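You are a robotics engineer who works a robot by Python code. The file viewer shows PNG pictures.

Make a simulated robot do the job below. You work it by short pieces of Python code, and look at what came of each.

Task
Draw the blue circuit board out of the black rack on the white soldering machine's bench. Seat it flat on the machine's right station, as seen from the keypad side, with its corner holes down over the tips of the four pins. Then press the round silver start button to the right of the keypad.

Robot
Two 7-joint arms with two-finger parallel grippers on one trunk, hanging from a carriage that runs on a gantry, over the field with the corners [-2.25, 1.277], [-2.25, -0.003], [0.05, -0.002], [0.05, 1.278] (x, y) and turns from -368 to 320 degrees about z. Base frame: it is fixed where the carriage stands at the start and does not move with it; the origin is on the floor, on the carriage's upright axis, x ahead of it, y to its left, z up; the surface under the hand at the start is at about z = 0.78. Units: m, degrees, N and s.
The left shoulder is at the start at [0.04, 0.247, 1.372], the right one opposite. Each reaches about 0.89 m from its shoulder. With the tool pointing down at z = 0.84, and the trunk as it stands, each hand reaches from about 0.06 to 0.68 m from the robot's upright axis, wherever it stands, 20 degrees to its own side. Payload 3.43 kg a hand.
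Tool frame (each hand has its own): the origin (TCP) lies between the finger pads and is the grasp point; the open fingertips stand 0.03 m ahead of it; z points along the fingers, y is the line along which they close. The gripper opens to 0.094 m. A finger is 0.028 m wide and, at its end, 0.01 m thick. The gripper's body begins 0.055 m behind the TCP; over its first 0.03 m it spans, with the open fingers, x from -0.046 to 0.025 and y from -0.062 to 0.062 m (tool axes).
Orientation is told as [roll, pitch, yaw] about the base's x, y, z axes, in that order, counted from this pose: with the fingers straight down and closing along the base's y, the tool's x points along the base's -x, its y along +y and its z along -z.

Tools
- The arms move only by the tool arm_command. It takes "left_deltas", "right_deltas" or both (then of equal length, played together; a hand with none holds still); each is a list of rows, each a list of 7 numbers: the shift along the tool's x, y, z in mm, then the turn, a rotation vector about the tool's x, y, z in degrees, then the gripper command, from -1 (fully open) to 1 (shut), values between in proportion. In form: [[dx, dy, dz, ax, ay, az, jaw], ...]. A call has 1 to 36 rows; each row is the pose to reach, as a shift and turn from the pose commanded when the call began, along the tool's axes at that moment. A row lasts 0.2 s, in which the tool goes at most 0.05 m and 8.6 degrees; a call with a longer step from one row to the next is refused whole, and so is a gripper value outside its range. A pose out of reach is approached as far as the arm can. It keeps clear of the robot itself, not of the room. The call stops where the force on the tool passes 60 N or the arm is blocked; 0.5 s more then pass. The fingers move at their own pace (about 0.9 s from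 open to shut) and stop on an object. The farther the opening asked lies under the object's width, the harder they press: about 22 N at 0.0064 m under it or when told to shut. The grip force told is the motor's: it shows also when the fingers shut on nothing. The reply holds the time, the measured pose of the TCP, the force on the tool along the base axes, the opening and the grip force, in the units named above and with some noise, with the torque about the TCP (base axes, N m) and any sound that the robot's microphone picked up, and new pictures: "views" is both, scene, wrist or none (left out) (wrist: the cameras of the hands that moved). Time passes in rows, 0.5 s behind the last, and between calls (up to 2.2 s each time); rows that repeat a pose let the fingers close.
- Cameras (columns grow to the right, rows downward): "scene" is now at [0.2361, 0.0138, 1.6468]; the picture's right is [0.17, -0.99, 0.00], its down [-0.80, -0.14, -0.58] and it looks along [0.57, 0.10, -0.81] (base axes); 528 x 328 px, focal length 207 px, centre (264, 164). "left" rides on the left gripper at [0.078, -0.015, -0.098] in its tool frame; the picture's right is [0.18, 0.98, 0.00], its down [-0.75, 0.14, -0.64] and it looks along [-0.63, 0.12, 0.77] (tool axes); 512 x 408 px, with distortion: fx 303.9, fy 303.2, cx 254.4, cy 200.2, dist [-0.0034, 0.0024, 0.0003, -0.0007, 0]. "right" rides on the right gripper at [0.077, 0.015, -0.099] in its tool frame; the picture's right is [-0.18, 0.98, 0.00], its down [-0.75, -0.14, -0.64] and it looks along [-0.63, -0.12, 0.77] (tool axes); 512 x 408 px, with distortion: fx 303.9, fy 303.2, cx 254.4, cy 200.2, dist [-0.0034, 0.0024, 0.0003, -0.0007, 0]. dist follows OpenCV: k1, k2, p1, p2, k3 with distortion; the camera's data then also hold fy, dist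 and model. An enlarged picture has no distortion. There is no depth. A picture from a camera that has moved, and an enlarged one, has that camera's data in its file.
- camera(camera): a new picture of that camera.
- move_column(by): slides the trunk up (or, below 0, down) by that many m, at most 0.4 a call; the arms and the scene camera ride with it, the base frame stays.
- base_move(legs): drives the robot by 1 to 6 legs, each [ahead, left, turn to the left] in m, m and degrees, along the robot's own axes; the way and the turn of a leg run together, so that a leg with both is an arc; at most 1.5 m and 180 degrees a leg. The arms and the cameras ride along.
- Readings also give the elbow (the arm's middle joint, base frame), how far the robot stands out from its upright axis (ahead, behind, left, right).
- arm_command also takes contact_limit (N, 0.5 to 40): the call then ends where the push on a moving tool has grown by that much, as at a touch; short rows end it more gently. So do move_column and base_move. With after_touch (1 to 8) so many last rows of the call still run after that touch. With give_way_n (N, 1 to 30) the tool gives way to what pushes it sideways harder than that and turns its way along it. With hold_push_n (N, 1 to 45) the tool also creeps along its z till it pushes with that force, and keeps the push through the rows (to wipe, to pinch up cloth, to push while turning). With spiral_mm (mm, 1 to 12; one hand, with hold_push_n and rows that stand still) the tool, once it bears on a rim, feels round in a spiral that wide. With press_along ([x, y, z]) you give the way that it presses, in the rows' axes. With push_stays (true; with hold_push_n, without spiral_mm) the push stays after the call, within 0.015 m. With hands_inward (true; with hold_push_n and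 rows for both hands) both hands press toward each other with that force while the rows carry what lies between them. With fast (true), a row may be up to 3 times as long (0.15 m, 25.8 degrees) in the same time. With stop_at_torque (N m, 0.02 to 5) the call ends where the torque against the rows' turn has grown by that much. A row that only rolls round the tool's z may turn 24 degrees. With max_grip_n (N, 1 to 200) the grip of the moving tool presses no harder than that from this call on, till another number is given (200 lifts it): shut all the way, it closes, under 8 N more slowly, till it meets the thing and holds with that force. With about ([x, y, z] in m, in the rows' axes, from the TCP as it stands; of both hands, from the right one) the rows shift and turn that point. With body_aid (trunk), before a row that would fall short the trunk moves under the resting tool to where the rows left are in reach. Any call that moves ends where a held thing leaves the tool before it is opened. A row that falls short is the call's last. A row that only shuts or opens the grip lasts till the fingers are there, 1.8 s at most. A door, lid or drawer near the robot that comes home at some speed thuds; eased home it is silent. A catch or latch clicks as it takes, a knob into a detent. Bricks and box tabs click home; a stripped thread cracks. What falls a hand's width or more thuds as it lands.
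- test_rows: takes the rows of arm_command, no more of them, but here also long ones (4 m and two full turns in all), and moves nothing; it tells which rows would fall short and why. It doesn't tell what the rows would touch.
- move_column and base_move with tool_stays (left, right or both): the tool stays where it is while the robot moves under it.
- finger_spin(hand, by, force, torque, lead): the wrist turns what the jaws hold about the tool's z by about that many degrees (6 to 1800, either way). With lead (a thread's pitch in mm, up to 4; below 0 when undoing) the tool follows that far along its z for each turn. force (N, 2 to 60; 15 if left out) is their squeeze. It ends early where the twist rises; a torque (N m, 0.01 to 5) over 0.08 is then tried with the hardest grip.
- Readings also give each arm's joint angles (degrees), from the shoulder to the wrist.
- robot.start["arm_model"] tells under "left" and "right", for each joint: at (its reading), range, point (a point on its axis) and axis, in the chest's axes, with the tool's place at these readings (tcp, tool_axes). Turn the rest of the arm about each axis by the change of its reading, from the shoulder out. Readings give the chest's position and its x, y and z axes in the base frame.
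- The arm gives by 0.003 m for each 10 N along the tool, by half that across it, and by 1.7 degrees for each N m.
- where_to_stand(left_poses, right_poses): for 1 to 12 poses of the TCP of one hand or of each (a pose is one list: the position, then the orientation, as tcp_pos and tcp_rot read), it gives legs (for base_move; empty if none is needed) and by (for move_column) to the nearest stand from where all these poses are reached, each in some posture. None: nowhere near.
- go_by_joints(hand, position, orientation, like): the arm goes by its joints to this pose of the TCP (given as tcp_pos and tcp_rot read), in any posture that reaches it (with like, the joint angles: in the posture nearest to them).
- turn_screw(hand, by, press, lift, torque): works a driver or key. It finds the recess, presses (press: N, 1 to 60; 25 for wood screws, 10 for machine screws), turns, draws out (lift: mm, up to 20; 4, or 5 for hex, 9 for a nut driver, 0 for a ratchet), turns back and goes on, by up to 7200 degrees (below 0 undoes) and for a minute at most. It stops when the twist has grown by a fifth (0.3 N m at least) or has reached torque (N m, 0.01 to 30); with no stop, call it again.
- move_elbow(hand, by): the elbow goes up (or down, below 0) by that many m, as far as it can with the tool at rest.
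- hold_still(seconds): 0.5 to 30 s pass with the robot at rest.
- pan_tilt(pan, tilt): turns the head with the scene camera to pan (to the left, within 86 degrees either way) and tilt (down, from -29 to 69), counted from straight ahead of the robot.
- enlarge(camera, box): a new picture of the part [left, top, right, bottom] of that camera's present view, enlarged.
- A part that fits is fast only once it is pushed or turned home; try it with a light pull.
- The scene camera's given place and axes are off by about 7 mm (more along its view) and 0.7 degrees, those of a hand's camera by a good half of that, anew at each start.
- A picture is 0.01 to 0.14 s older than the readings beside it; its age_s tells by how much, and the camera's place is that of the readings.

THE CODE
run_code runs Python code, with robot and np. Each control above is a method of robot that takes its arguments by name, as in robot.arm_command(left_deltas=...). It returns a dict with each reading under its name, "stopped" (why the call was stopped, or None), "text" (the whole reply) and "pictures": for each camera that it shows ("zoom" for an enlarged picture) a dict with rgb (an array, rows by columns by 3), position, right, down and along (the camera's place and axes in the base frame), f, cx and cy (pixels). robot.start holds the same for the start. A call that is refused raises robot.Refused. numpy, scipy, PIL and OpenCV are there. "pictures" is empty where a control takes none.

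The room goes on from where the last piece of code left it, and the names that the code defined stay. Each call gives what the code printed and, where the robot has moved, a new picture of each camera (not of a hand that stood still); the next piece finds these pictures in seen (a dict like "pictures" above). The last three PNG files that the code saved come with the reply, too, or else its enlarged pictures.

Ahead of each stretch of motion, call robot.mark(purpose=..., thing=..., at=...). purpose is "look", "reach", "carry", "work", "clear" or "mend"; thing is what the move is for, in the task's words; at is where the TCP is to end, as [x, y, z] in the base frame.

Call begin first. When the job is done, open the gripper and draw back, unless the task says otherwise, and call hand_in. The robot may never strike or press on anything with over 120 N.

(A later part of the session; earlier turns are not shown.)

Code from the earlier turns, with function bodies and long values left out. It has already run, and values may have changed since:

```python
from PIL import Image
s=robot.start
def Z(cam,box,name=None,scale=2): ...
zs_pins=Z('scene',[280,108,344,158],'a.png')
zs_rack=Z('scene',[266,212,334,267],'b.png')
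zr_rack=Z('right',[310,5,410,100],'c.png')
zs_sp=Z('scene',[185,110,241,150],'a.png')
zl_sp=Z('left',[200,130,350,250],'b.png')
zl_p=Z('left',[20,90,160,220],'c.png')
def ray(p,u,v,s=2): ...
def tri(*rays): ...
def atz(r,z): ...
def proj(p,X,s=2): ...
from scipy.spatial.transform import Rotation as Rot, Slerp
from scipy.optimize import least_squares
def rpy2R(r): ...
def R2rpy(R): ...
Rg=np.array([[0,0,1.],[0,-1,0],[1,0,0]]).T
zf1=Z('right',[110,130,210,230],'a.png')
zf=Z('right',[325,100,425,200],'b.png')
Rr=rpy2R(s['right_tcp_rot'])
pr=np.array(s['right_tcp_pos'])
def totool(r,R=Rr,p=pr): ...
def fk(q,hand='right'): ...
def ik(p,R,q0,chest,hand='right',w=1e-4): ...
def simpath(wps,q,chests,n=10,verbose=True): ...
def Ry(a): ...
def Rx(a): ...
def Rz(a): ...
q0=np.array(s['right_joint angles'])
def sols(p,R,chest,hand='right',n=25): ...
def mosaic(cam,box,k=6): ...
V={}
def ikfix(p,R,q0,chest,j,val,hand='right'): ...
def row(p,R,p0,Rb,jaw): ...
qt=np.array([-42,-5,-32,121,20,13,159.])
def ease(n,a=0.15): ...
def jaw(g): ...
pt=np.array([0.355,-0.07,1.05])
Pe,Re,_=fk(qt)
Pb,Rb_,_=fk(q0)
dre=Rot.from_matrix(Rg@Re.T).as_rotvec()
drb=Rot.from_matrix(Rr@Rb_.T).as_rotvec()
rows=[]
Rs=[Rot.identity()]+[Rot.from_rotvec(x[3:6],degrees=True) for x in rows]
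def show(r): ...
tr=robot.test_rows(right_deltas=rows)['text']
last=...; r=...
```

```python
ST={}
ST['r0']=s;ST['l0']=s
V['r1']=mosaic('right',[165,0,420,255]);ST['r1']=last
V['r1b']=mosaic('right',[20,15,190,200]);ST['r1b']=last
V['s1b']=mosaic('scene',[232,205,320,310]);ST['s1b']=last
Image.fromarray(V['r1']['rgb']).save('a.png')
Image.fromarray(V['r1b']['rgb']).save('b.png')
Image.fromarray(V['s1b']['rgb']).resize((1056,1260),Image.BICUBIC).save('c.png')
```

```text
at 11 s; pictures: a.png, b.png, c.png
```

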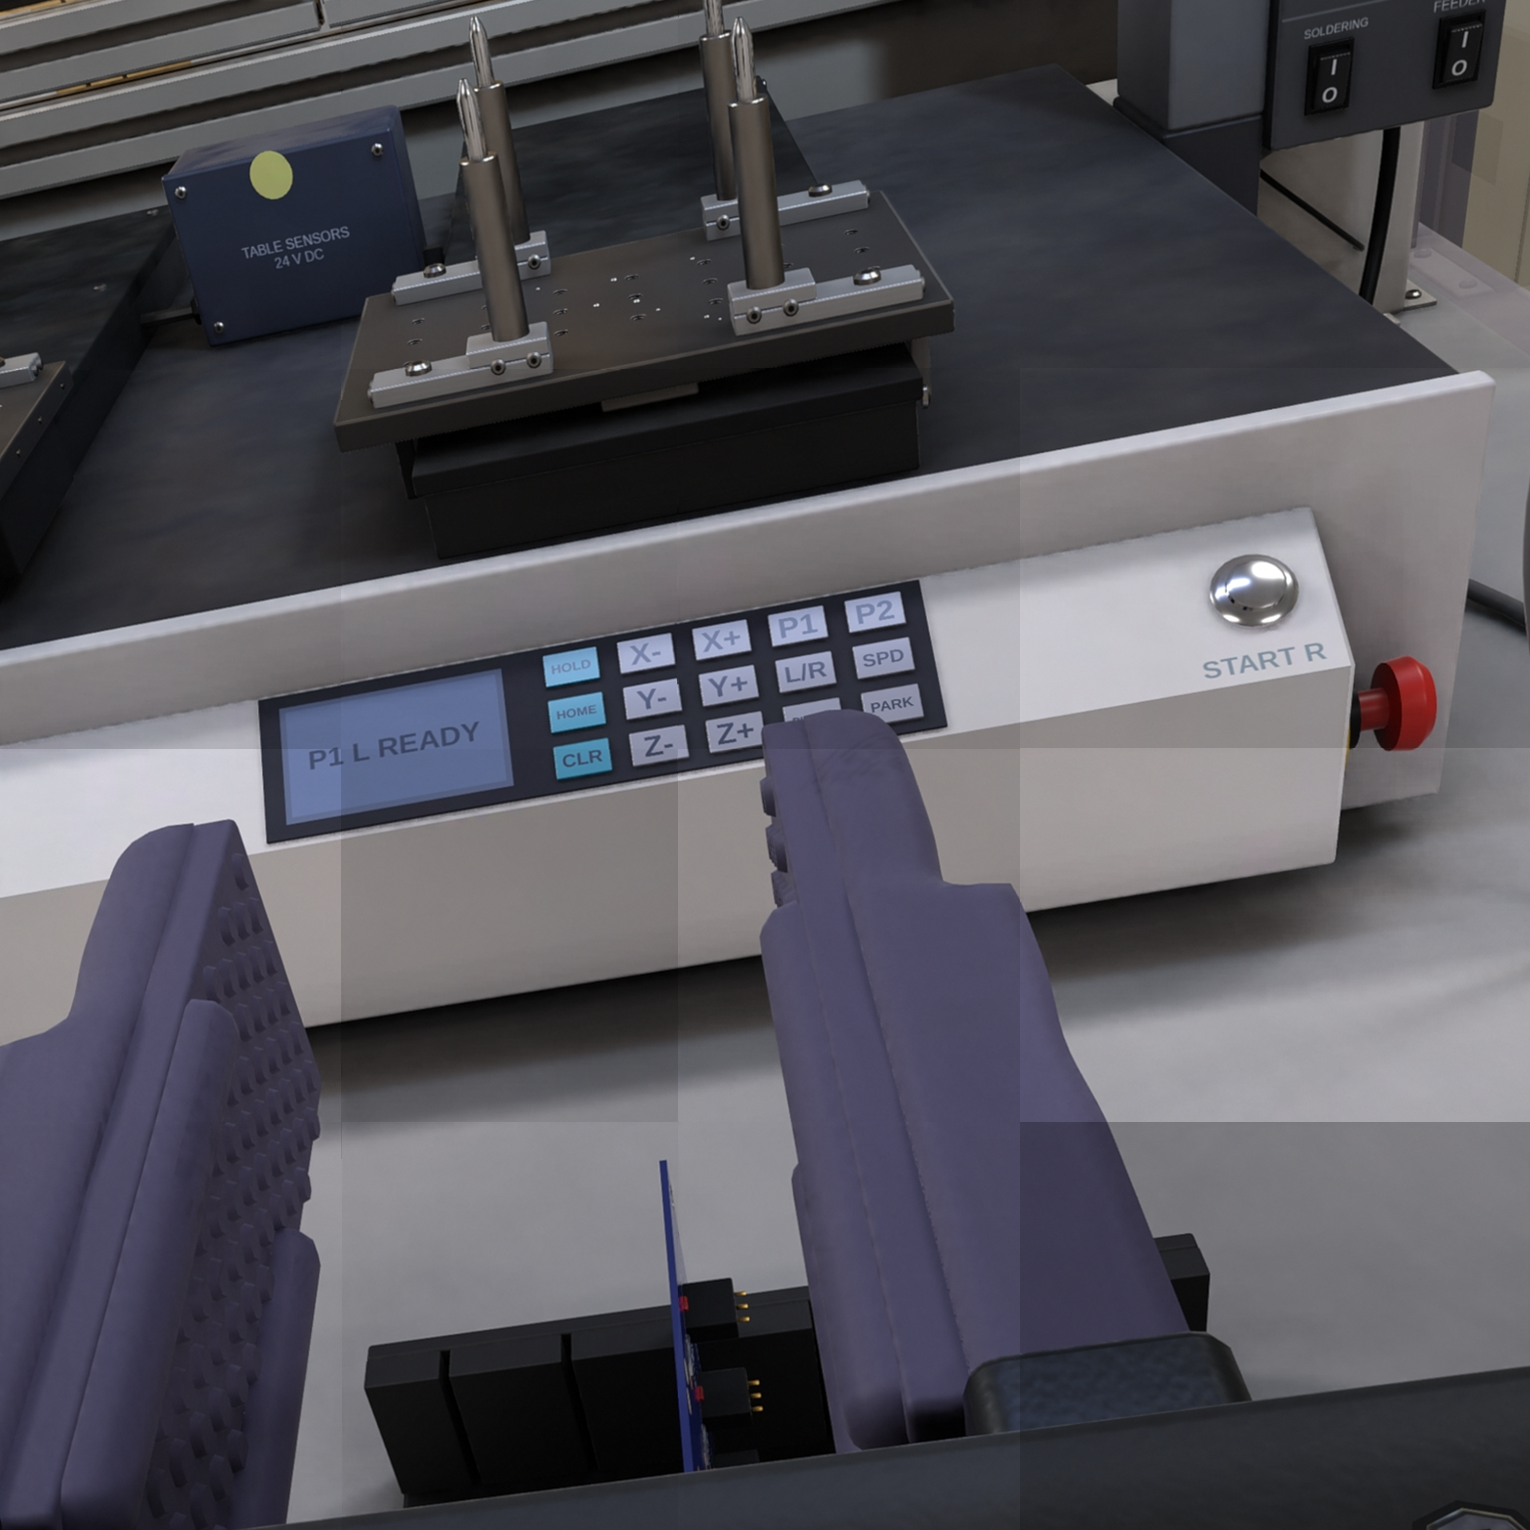

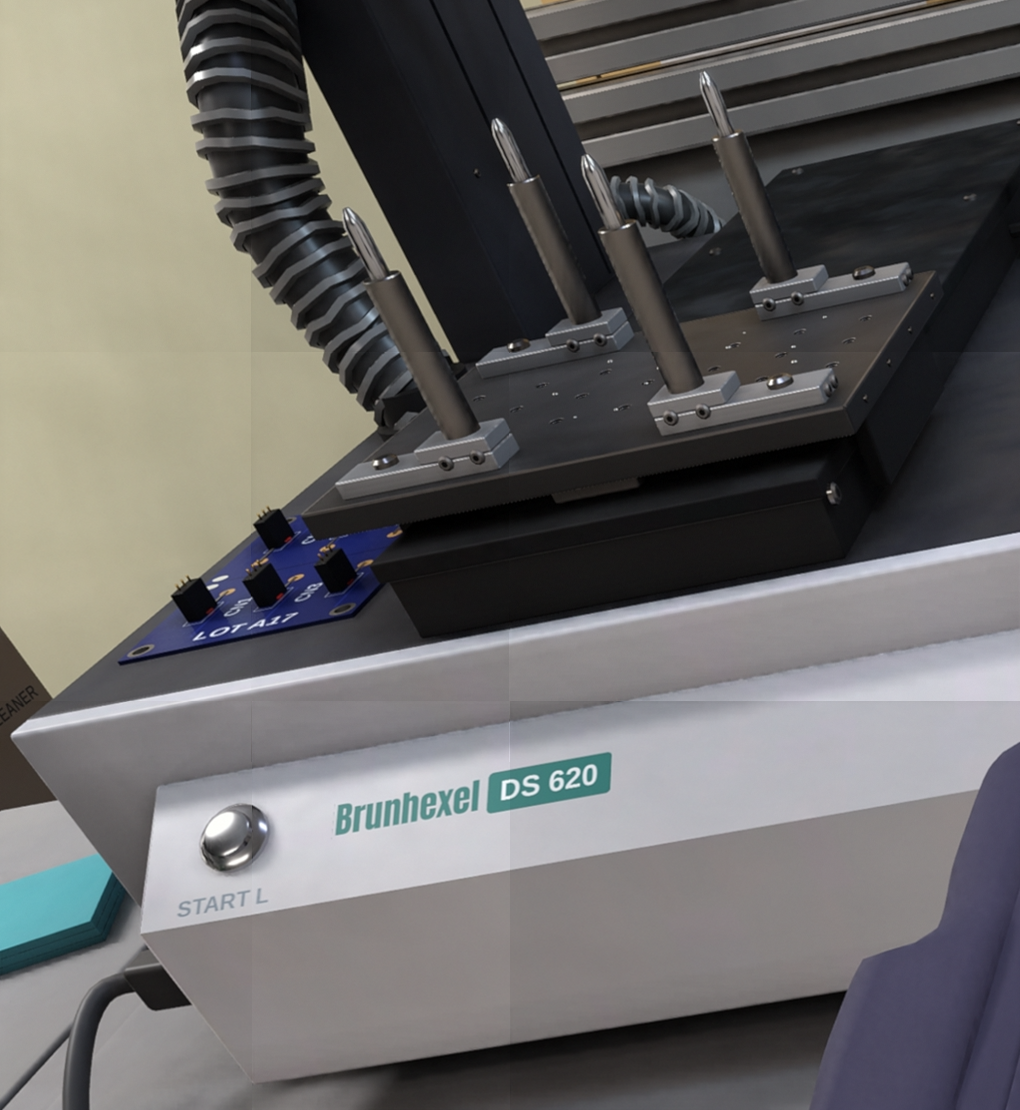

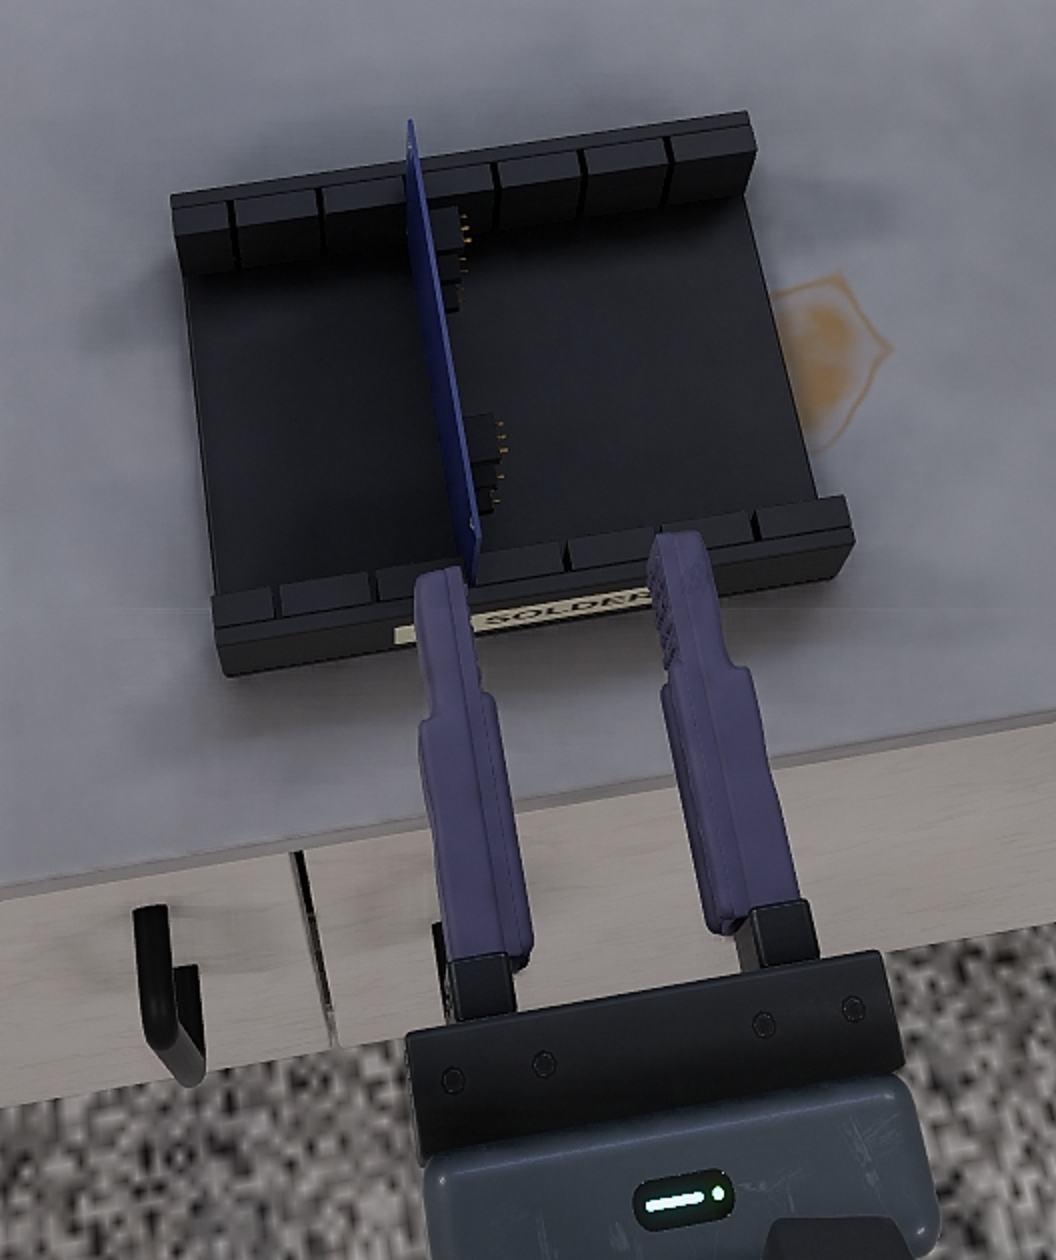

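```python
V.update(zs_rack=zs_rack,zr_rack=zr_rack,zs_pins=zs_pins,zl_p=zl_p,zl_sp=zl_sp,zs_sp=zs_sp,zf1=zf1,zf=zf)
GR=dict(s0='s0',zs_rack='s0',zs_pins='s0',zs_sp='s0',s1='s1',s1b='s1',r0='r0',zr_rack='r0',zf1='r0',zf='r0',r1='r1',r1b='r1',l0='l0',zl_p='l0',zl_sp='l0')
OBS={}
def add(v,sc=1,**k):
    for n,uv in k.items(): OBS[(v,n)]=np.array(uv,float)/sc
add('s0',kTL=(544,516),kTR=(833,553),kBL=(536.5,586),kBR=(826,624),btn=(963.5,604),btnL=(132,496),pTR=(998,572),pBR=(993,648),pTL=(96,459),pBL=(86,529),dot=(589,136),rFL=(548,852),rFR=(848,898),rNR=(851,1122),gTR=(307,510),gBL=(249,522),lblR=(756,1121),lblL=(606,1095))
add('zs_rack',2,bN=(486,495),bF=(513,70))
add('zs_pins',2,tFL=(432,331),tFR=(696,359),tBL=(448,72),tBR=(693,98),sFL=(422,377),sFR=(681,405),sBL=(438,124),sBR=(678,149),plFR=(806,587),plFL=(212,517),plBL=(250,208),plBR=(793,266))
add('zs_sp',2,hFL=(323,474),hFR=(591,498),hBL=(442,190),hBR=(692,211),LtFL=(796,242))
add('s1',kTL=(673.5,581),kTR=(954.5,547),kBL=(681.5,651.5),kBR=(963.5,615.5),btn=(1081.5,564),btnL=(235,670),pTR=(1105,527),pBR=(1115,601),pTL=(185,640),pBL=(191,717),dot=(626.5,200.5),gTR=(429.5,636),gBL=(369,664.5),hFL=(152,558),hFR=(265,542),hBL=(175.5,438),hBR=(280,424.5),tFL=(788,377),tFR=(903,363),tBL=(770,261),tBR=(876,250),plFL=(714,480),plFR=(976,450))
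add('s1b',2,bF=(410.5,120),bN=(478,538),rFL=(171,194),rFR=(747,111),rNR=(855,539))
add('r0',kBR=(413,1075),kTR=(429,1205.5),btn=(183.5,1179),pBR=(119,1113),pTR=(136,1250),rFL=(890,481),rFR=(293,591),rNR=(247,129),plFR=(414,1397),lblR=(428,80),lblL=(737,11),gBL=(1486,967))
add('zr_rack',2,bN=(573,104),bF=(545,770))
add('r1',kTL=(258.5,701),kTR=(919,580),kBL=(267,843.5),kBR=(947.5,727),btn=(1254,591),pTR=(1311,507),pBR=(1354,665),dot=(271,175),rFL=(369,1347),rFR=(1193,1233),bF=(663,1161),tFL=(463,80),tFR=(739,18),tBL=(476,18),sFL=(479,157),sFR=(747,99),sBL=(486,86),sBR=(716,36),plFL=(335,424),plFR=(953,301),plBL=(367,297),plBR=(882,192))
add('r1b',btnL=(234.5,837),pTL=(158,786),pBL=(142,933),hFL=(141,651),hFR=(342,610),LtFL=(347,209),LtFR=(586,156),LtBL=(496,119),LtBR=(703,72),gTR=(611,752),gBL=(487,813))
add('zl_p',2,tFR=(209,372),sFR=(252,331),plFR=(148,141))
add('zl_sp',2,LtFL=(578,389),LtFR=(266,341),LtBL=(473,712),LtBR=(200,676),hFR=(799,216),hBR=(698,509),hBL=(921,537))
def camR(p): 
    R=np.array([p['right'],p['down'],p['along']]).T
    u,_,vt=np.linalg.svd(R);return u@vt
def BA(sig=1.0,verbose=True,extra=None,pn=(0.0005,0.06)):
    names=sorted({n for v,n in OBS});names=[n for n in names if len({GR[v] for v,m in OBS if m==n})>1]
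    groups=sorted({GR[v] for v,n in OBS});cams=['s','r','l']
    X0=np.array([tri(*[ray(V[v],*uv,s=1) for (v,m),uv in OBS.items() if m==n])[0] for n in names])
    byv={}
    for (v,n),uv in OBS.items():
        if n in names: byv.setdefault(v,[]).append((names.index(n),uv))
    byv={v:(np.array([a for a,b in l]),np.array([b for a,b in l])) for v,l in byv.items()}
    RC={v:camR(V[v]) for v in byv}
    ng=len(groups)
    sc=np.array([[.007,.007,.01,.7,.7,.7],[.004,.004,.005,.4,.4,.4],[.004,.004,.005,.4,.4,.4]])
    sg=np.array([pn[0]]*3+[pn[1]]*3)
    def unpack(x): return x[:18].reshape(3,6)*sc,x[18:18+6*ng].reshape(ng,6)*sg,X0+x[18+6*ng:].reshape(-1,3)*0.001
    def res(x,det=False):
        C,G,X=unpack(x);out=[x[:18+6*ng]];D={}
        for v,(idx,uv) in byv.items():
            e=C[cams.index(GR[v][0])]+G[groups.index(GR[v])];p=V[v]
            R=RC[v]@Rot.from_rotvec(e[3:],degrees=True).as_matrix();o=p['position']+RC[v]@e[:3]
            d=(X[idx]-o)@R;er=d[:,:2]/d[:,2:]*p['f']+[p['cx'],p['cy']]-uv
            out.append(er.ravel()/sig)
            if det:
                for i,k in enumerate(idx): D[(v,names[k])]=er[i]
        if extra: out.append(extra(dict(zip(names,X))))
        return D if det else np.concatenate(out)
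    r=least_squares(res,np.zeros(18+6*ng+X0.size),loss='soft_l1',f_scale=2)
    C,G,X=unpack(r.x);cov=np.linalg.inv(r.jac.T@r.jac);sd=np.sqrt(np.diag(cov))
    global CE,GE,PT,PSD
    CE=dict(zip(cams,C));GE=dict(zip(groups,G));PT=dict(zip(names,X));PSD=dict(zip(names,sd[18+6*ng:].reshape(-1,3)))
    D=res(r.x,True)
    print('rms',np.sqrt(np.mean([e**2 for e in D.values()])),{k:np.round(e,1).tolist() for k,e in D.items() if np.abs(e).max()>2.5})
    for i,c in enumerate(cams): print(c,C[i]*[1000,1000,1000,1,1,1],'sd',np.round(sd[6*i:6*i+6]*sc[i]*[1000,1000,1000,1,1,1],2))
    if verbose:
        for g in groups: print(g,np.round(GE[g]*[1000,1000,1000,1,1,1],2))
        for n in names: print(n,PT[n],np.round(PSD[n],1))
def lev(P):
    o=[]
    for grp in (['tFL','tFR','tBL','tBR','LtFL','LtFR','LtBL','LtBR'],['sFL','sFR','sBL','sBR'],['plFL','plFR','plBL','plBR'],['btn','btnL'],['pTL','pTR'],['pBL','pBR'],['rFL','rFR','rNR'],['hFL','hFR','hBL','hBR'],['bN','bF']):
        z=np.array([P[n][2] for n in grp]);o+=list((z-z.mean())/0.0003)
    return np.array(o)
BA(extra=lev)
Image.fromarray(V['l0']['rgb'][:700,:1200]).save('a.png')
Image.fromarray(V['l0']['rgb'][300:,1100:]).save('b.png')
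```

```text
rms 6.992895729755293 {('s0', 'pBR'): [-3.3, 1.3], ('s0', 'rNR'): [2.1, 7.6], ('s0', 'gBL'): [0.5, -4.7], ('s1', 'gBL'): [0.5, -5.1], ('r0', 'pBR'): [-2.7, 0.2], ('r0', 'gBL'): [107.8, -6.9], ('r1b', 'gBL'): [8.1, 0.2]}
s [ 1.3449 -2.8521 19.5281  0.5555  0.2593  0.9967] sd [1.73 2.86 3.54 0.18 0.12 0.13]
r [-1.6276  1.1786 -6.5089  0.0917  0.2853  0.5437] sd [1.22 1.26 3.31 0.1  0.1  0.12]
l [ 1.4893  4.7429 -1.7565 -0.1857 -0.1589  0.0474] sd [1.96 2.83 3.32 0.24 0.16 0.16]
l0 [ 0.02  0.06 -0.02 -0.   -0.    0.  ]
r0 [-0.04 -0.02  0.12  0.03  0.01  0.03]
r1 [ 0.01  0.04 -0.18 -0.03 -0.01 -0.02]
s0 [ 0.16 -0.18  0.09  0.03  0.02  0.02]
s1 [-0.15  0.16 -0.06 -0.03 -0.02 -0.02]
LtBL [0.958  0.2501 1.0501] [4.6 2.4 2.8]
LtBR [0.9576 0.1732 1.0502] [4.5 2.  2.8]
LtFL [0.8415 0.2513 1.0499] [3.9 2.3 2.8]
LtFR [0.8409 0.1741 1.0499] [3.9 1.9 2.8]
bF [ 0.5616 -0.0653  0.8796] [2.9 0.8 3.4]
bN [ 0.4328 -0.0648  0.8795] [2.6 0.9 3.4]
btn [ 0.769  -0.2536  0.8906] [3.6 0.8 3.3]
btnL [0.7748 0.3568 0.8904] [3.8 2.9 3.3]
dot [1.1203 0.052  0.992 ] [5.6 1.7 3.1]
gBL [0.774  0.2669 0.8826] [4.7 2.5 3.7]
gTR [0.7792 0.2221 0.8939] [3.8 2.2 3.3]
hBL [0.9696 0.4119 0.9301] [4.8 3.3 3.2]
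hBR [0.9714 0.3345 0.9301] [4.7 2.9 3.2]
hFL [0.8526 0.4089 0.9301] [4.2 3.2 3.2]
hFR [0.8544 0.3316 0.9301] [4.1 2.7 3.2]
kBL [0.7488 0.0467 0.8763] [3.6 1.3 3.4]
kBR [ 0.7469 -0.1603  0.8762] [3.5 0.7 3.4]
kTL [0.7929 0.0466 0.903 ] [3.8 1.3 3.3]
kTR [ 0.7903 -0.1607  0.9035] [3.7 0.7 3.2]
lblL [ 0.4255 -0.038   0.8158] [2.7 1.1 4.2]
lblR [ 0.4252 -0.1282  0.8183] [2.7 0.8 4.3]
pBL [0.7514 0.3892 0.8738] [3.8 3.1 3.3]
pBR [ 0.7445 -0.275   0.8742] [3.5 0.9 3.3]
pTL [0.7968 0.3888 0.9032] [3.9 3.  3.2]
pTR [ 0.7911 -0.2759  0.9032] [3.7 0.9 3.2]
plBL [0.9691 0.0054 0.9714] [4.6 1.3 3. ]
plBR [ 0.967  -0.1811  0.9711] [4.6 1.  3. ]
plFL [0.825  0.0062 0.9711] [3.9 1.1 3. ]
plFR [ 0.8237 -0.1798  0.971 ] [3.8 0.7 3. ]
rFL [0.5681 0.0146 0.8304] [3.  1.1 3.6]
rFR [ 0.5671 -0.183   0.8302] [3.  0.7 3.6]
rNR [ 0.4261 -0.1827  0.8301] [2.6 0.8 3.6]
sBL [ 0.9524 -0.0515  1.0308] [4.5 1.1 2.8]
sBR [ 0.9516 -0.1285  1.0307] [4.4 1.  2.8]
sFL [ 0.8379 -0.051   1.0307] [3.9 0.9 2.8]
sFR [ 0.8377 -0.1278  1.0306] [3.8 0.8 2.8]
tBL [ 0.9552 -0.052   1.05  ] [4.4 1.1 2.8]
tBR [ 0.9542 -0.1292  1.05  ] [4.4 1.1 2.8]
tFL [ 0.8379 -0.0507  1.05  ] [3.9 0.9 2.8]
tFR [ 0.838  -0.1279  1.0501] [3.8 0.8 2.8]
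at 11 s; pictures: a.png, b.png
```

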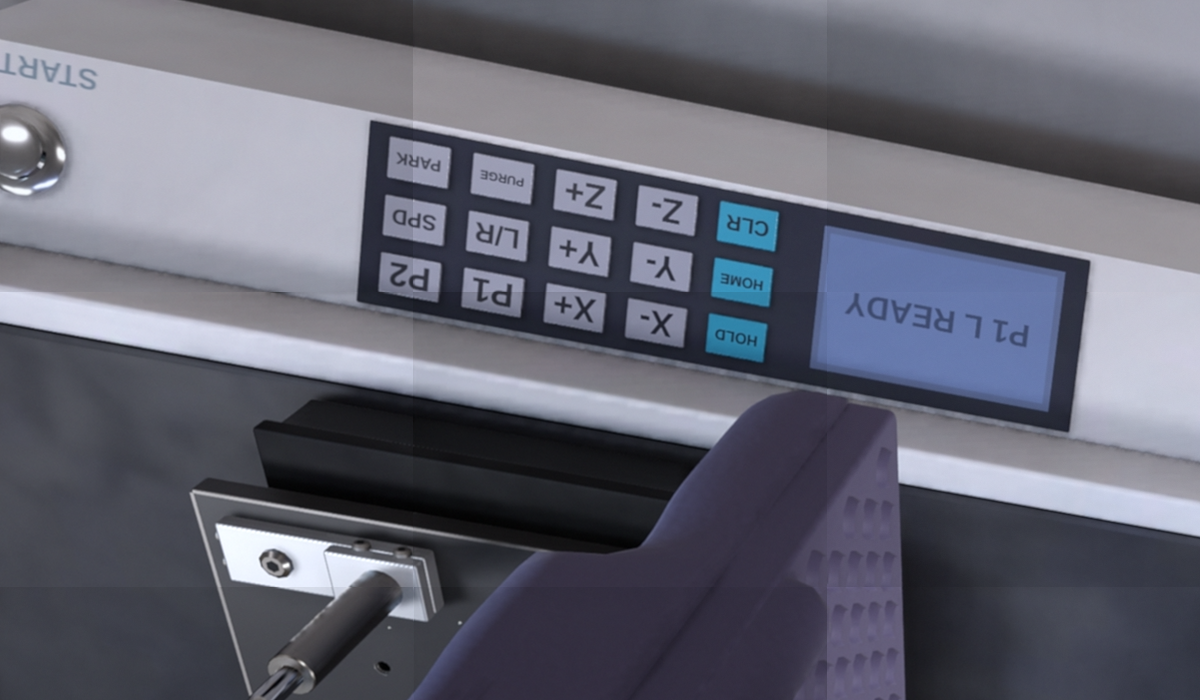

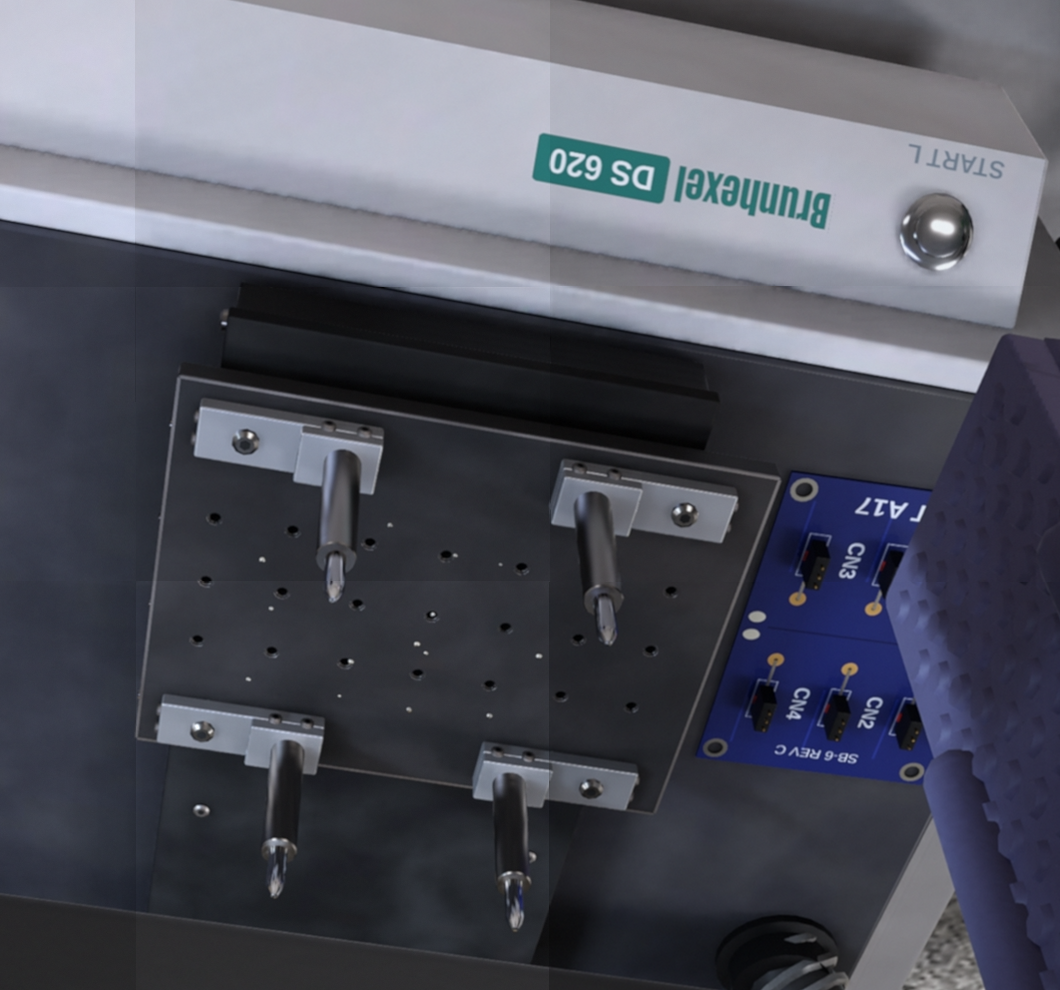

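```python
del OBS[('r0','gBL')];del OBS[('s0','rNR')];del OBS[('s0','pBR')]
add('l0',kBR=(371,120),kBL=(1090,261),kTL=(1070,432),kTR=(357,301))
def addo(v,off,sc=1,**k):
    for n,uv in k.items(): OBS[(v,n)]=np.array(uv,float)/sc+off
addo('l0',(1100,300),btnL=(936,232),gTR=(532,179),gBL=(671,157),pBL=(1047,157),pTL=(1013,327))
# finger corner observations: (view, state, sign x, sign y, pixel)
FO=[('zf1',s,1,-1,np.array((466,128))/2),('zf1',s,-1,-1,np.array((623,480))/2),('zf',s,1,1,np.array((288,95))/2),('zf',s,-1,1,np.array((284,514))/2),
    ('r1',last,1,-1,np.array((237,819))),('r1',last,-1,-1,np.array((322,1088))),('r1',last,1,1,np.array((762,726))),
    ('s1b',last,1,-1,np.array((460,566))/2),('s1b',last,1,1,np.array((659,534))/2)]
def BA(sig=1.0,verbose=True,extra=None,pn=(0.0005,0.06),only=None):
    names=sorted({n for v,n in OBS});names=[n for n in names if len({GR[v] for v,m in OBS if m==n})>1]
    groups=sorted({GR[v] for v,n in OBS});cams=['s','r','l']
    X0=np.array([tri(*[ray(V[v],*uv,s=1) for (v,m),uv in OBS.items() if m==n])[0] for n in names])
    byv={}
    for (v,n),uv in OBS.items():
        if n in names: byv.setdefault(v,[]).append((names.index(n),uv))
    byv={v:(np.array([a for a,b in l]),np.array([b for a,b in l])) for v,l in byv.items()}
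    RC={v:camR(V[v]) for v in V}
    ng=len(groups)
    sc=np.array([[.007,.007,.012,.7,.7,.7],[.004,.004,.006,.4,.4,.4],[.004,.004,.006,.4,.4,.4]])
    sg=np.array([pn[0]]*3+[pn[1]]*3);npri=18+6*ng+3
    def unpack(x): return x[:18].reshape(3,6)*sc,x[18:18+6*ng].reshape(ng,6)*sg,np.array([0.0135,0,0.03])+x[npri-3:npri]*[0.0006,0.001,0.0007],X0+x[npri:].reshape(-1,3)*0.001
    def res(x,det=False):
        C,G,F,X=unpack(x);out=[x[:npri]];D={}
        def pj(v,P):
            e=C[cams.index(GR[v][0])]+G[groups.index(GR[v])];p=V[v]
            R=RC[v]@Rot.from_rotvec(e[3:],degrees=True).as_matrix();o=p['position']+RC[v]@e[:3]
            d=(P-o)@R;return d[:,:2]/d[:,2:]*p['f']+[p['cx'],p['cy']]
        for v,(idx,uv) in byv.items():
            er=pj(v,X[idx])-uv
            out.append(er.ravel()/sig)
            if det:
                for i,k in enumerate(idx): D[(v,names[k])]=er[i]
        for v,st,sx,sy,uv in FO:
            P=np.array(st['right_tcp_pos'])+rpy2R(st['right_tcp_rot'])@[sx*F[0],sy*(st['right_finger_gap']/2+F[1]),F[2]]
            er=(pj(v,P[None])-uv)[0];out.append(er/2.5)
            if det: D[(v,'f',sx,sy)]=er
        if extra: out.append(extra(dict(zip(names,X))))
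        return D if det else np.concatenate(out)
    r=least_squares(res,np.zeros(npri+X0.size),loss='soft_l1',f_scale=2)
    C,G,F,X=unpack(r.x);cov=np.linalg.inv(r.jac.T@r.jac);sd=np.sqrt(np.diag(cov))
    global CE,GE,PT,PSD
    CE=dict(zip(cams,C));GE=dict(zip(groups,G));PT=dict(zip(names,X));PSD=dict(zip(names,sd[npri:].reshape(-1,3)))
    D=res(r.x,True)
    print('F',F,'rms',np.sqrt(np.mean([e**2 for e in D.values()])),{k:np.round(e,1).tolist() for k,e in D.items() if np.abs(e).max()>2.5})
    for i,c in enumerate(cams): print(c,C[i]*[1000,1000,1000,1,1,1],'sd',np.round(sd[6*i:6*i+6]*sc[i]*[1000,1000,1000,1,1,1],2))
    if verbose:
        for g in groups: print(g,np.round(GE[g]*[1000,1000,1000,1,1,1],2))
        for n in names:
            if only is None or n.startswith(only): print(n,PT[n],np.round(PSD[n],1))
BA(extra=lev,only=('b','t','s','r','k','h'))
```

```text
F [0.014  0.0006 0.0298] rms 0.5214406601930851 {('zf', 'f', -1, 1): [-0.5, -3.6]}
s [ 3.0525 -1.505  19.3157  0.6794  0.136   0.6064] sd [1.28 2.15 1.69 0.15 0.1  0.09]
r [ 1.8949  0.6899 -5.7249 -0.093  -0.0215  0.2523] sd [0.46 0.61 0.99 0.08 0.05 0.08]
l [ 1.7034  3.694  -0.6149 -0.2841 -0.0177 -0.3394] sd [1.37 2.11 1.31 0.19 0.12 0.11]
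l0 [ 0.03  0.05 -0.   -0.01 -0.   -0.01]
r0 [-0.55  0.08  0.22  0.   -0.01  0.  ]
r1 [ 0.6  -0.07 -0.26 -0.01  0.01  0.  ]
s0 [ 0.18 -0.03  0.16  0.    0.02  0.01]
s1 [-0.17  0.02 -0.13  0.   -0.02 -0.  ]
bF [ 0.5637 -0.067   0.8771] [1.1 0.3 1.2]
bN [ 0.4345 -0.067   0.8771] [0.9 0.4 1.2]
btn [ 0.7739 -0.255   0.8877] [1.8 0.6 1.3]
btnL [0.7746 0.3583 0.8876] [1.8 1.9 1.3]
hBL [0.9699 0.4149 0.9275] [2.7 2.3 1.3]
hBR [0.9724 0.3373 0.9275] [2.6 2.  1.3]
hFL [0.8521 0.4111 0.9275] [2.2 2.2 1.3]
hFR [0.8548 0.3336 0.9275] [2.1 1.9 1.3]
kBL [0.7515 0.0469 0.8731] [1.7 0.8 1.3]
kBR [ 0.7511 -0.1614  0.8731] [1.8 0.4 1.4]
kTL [0.7952 0.0472 0.9002] [1.8 0.8 1.3]
kTR [ 0.7947 -0.1615  0.9005] [1.9 0.5 1.3]
rFL [0.5702 0.0132 0.8271] [1.2 0.6 1.4]
rFR [ 0.5702 -0.1853  0.8272] [1.2 0.4 1.4]
rNR [ 0.4282 -0.1854  0.8271] [0.9 0.4 1.4]
sBL [ 0.9568 -0.0502  1.0285] [2.6 0.8 1.1]
sBR [ 0.9566 -0.1277  1.0284] [2.6 0.7 1.1]
sFL [ 0.8415 -0.0506  1.0285] [2.2 0.7 1. ]
sFR [ 0.8418 -0.1277  1.0284] [2.  0.6 1. ]
tBL [ 0.9596 -0.0507  1.0478] [2.5 0.8 1. ]
tBR [ 0.9593 -0.1282  1.0479] [2.5 0.8 1. ]
tFL [ 0.8413 -0.0502  1.0479] [2.  0.7 0.9]
tFR [ 0.842  -0.1278  1.048 ] [2.  0.6 0.9]
at 11 s; pictures: none, as the robot has not moved
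```

```python
robot.mark(purpose='reach',thing='blue circuit board',at=[0.4235,-0.067,0.846])
r=robot.base_move(legs=[[0.045,0,0]]);show(r);last=r
p=r['right_tcp_pos']
if r['stopped'] is None and p[0]<0.408 and abs(p[1]+0.067)<0.012:
    r=robot.move_column(by=-0.195);show(r);last=r
```

```text
stopped None
time_s: 12.2
right_tcp_pos: [0.3987, -0.07, 1.0518]
right_tcp_rot: [101.9, 89.8, -77.8]
right_force: [0.1, 0.2, -0.5]
right_torque: [-0.03, 0.0, -0.02]
right_finger_gap: 0.042
right_grip_force: 0.1
right_joint angles: [-42.1, -4.7, -32.4, 123.4, 20.9, 11.3, 158.3]
right_elbow: [-0.119, -0.2037, 1.1041]
trunk travel left (down, up): [-0.525, 0.256]
robot x, y, heading: [0.0415, 0.0012, 0.1]
chest position: [0.0453, 0.0003, 1.3711]
head pan, tilt: [-8.0, 54.0]
stopped None
time_s: 15.2
right_tcp_pos: [0.3995, -0.0692, 0.8573]
right_tcp_rot: [95.3, 89.9, -84.7]
right_force: [0.3, -0.2, -0.5]
right_torque: [-0.01, 0.01, 0.04]
right_finger_gap: 0.042
right_grip_force: 0.0
right_joint angles: [-42.1, -4.7, -32.5, 123.4, 20.9, 11.3, 158.2]
right_elbow: [-0.1189, -0.2018, 0.91]
trunk travel left (down, up): [-0.33, 0.451]
robot x, y, heading: [0.0418, 0.0012, 0.1]
chest position: [0.0452, 0.0021, 1.178]
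head pan, tilt: [-8.0, 54.0]
at 15 s; pictures: scene, right, left
```

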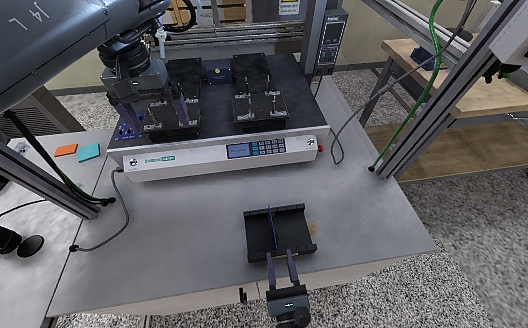

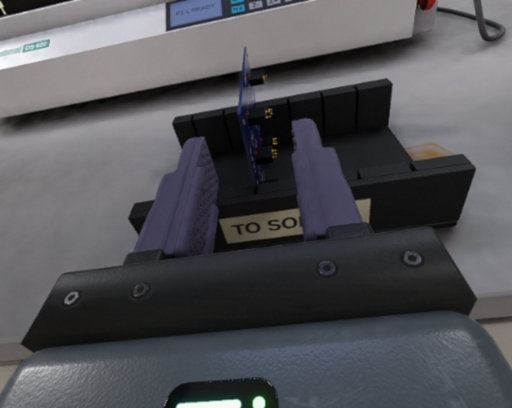

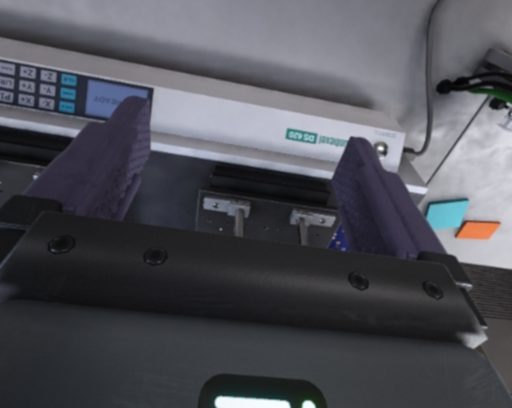

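```python
V['r2']=mosaic('right',[160,0,410,215]);ST['r2']=last;GR['r2']='r2'
V['s2']=mosaic('scene',[215,70,335,170]);ST['s2']=last;GR['s2']='s2'
V['s2b']=mosaic('scene',[236,195,324,290]);ST['s2b']=last;GR['s2b']='s2'
def sv(v,name,sc=1,box=None,gain=1):
    a=V[v]['rgb'] if isinstance(v,str) else v['rgb']
    if box: a=a[box[1]:box[3],box[0]:box[2]]
    if gain!=1: a=(255*(a/255.)**(1/gain)).astype(np.uint8)
    im=Image.fromarray(a);im.resize((int(im.width*sc),int(im.height*sc)),Image.BICUBIC).save(name)
sv('r2','a.png',gain=1.4);sv('s2','b.png',2);sv('s2b','c.png',2,gain=1.4)
```

```text
at 15 s; pictures: a.png, b.png, c.png
```

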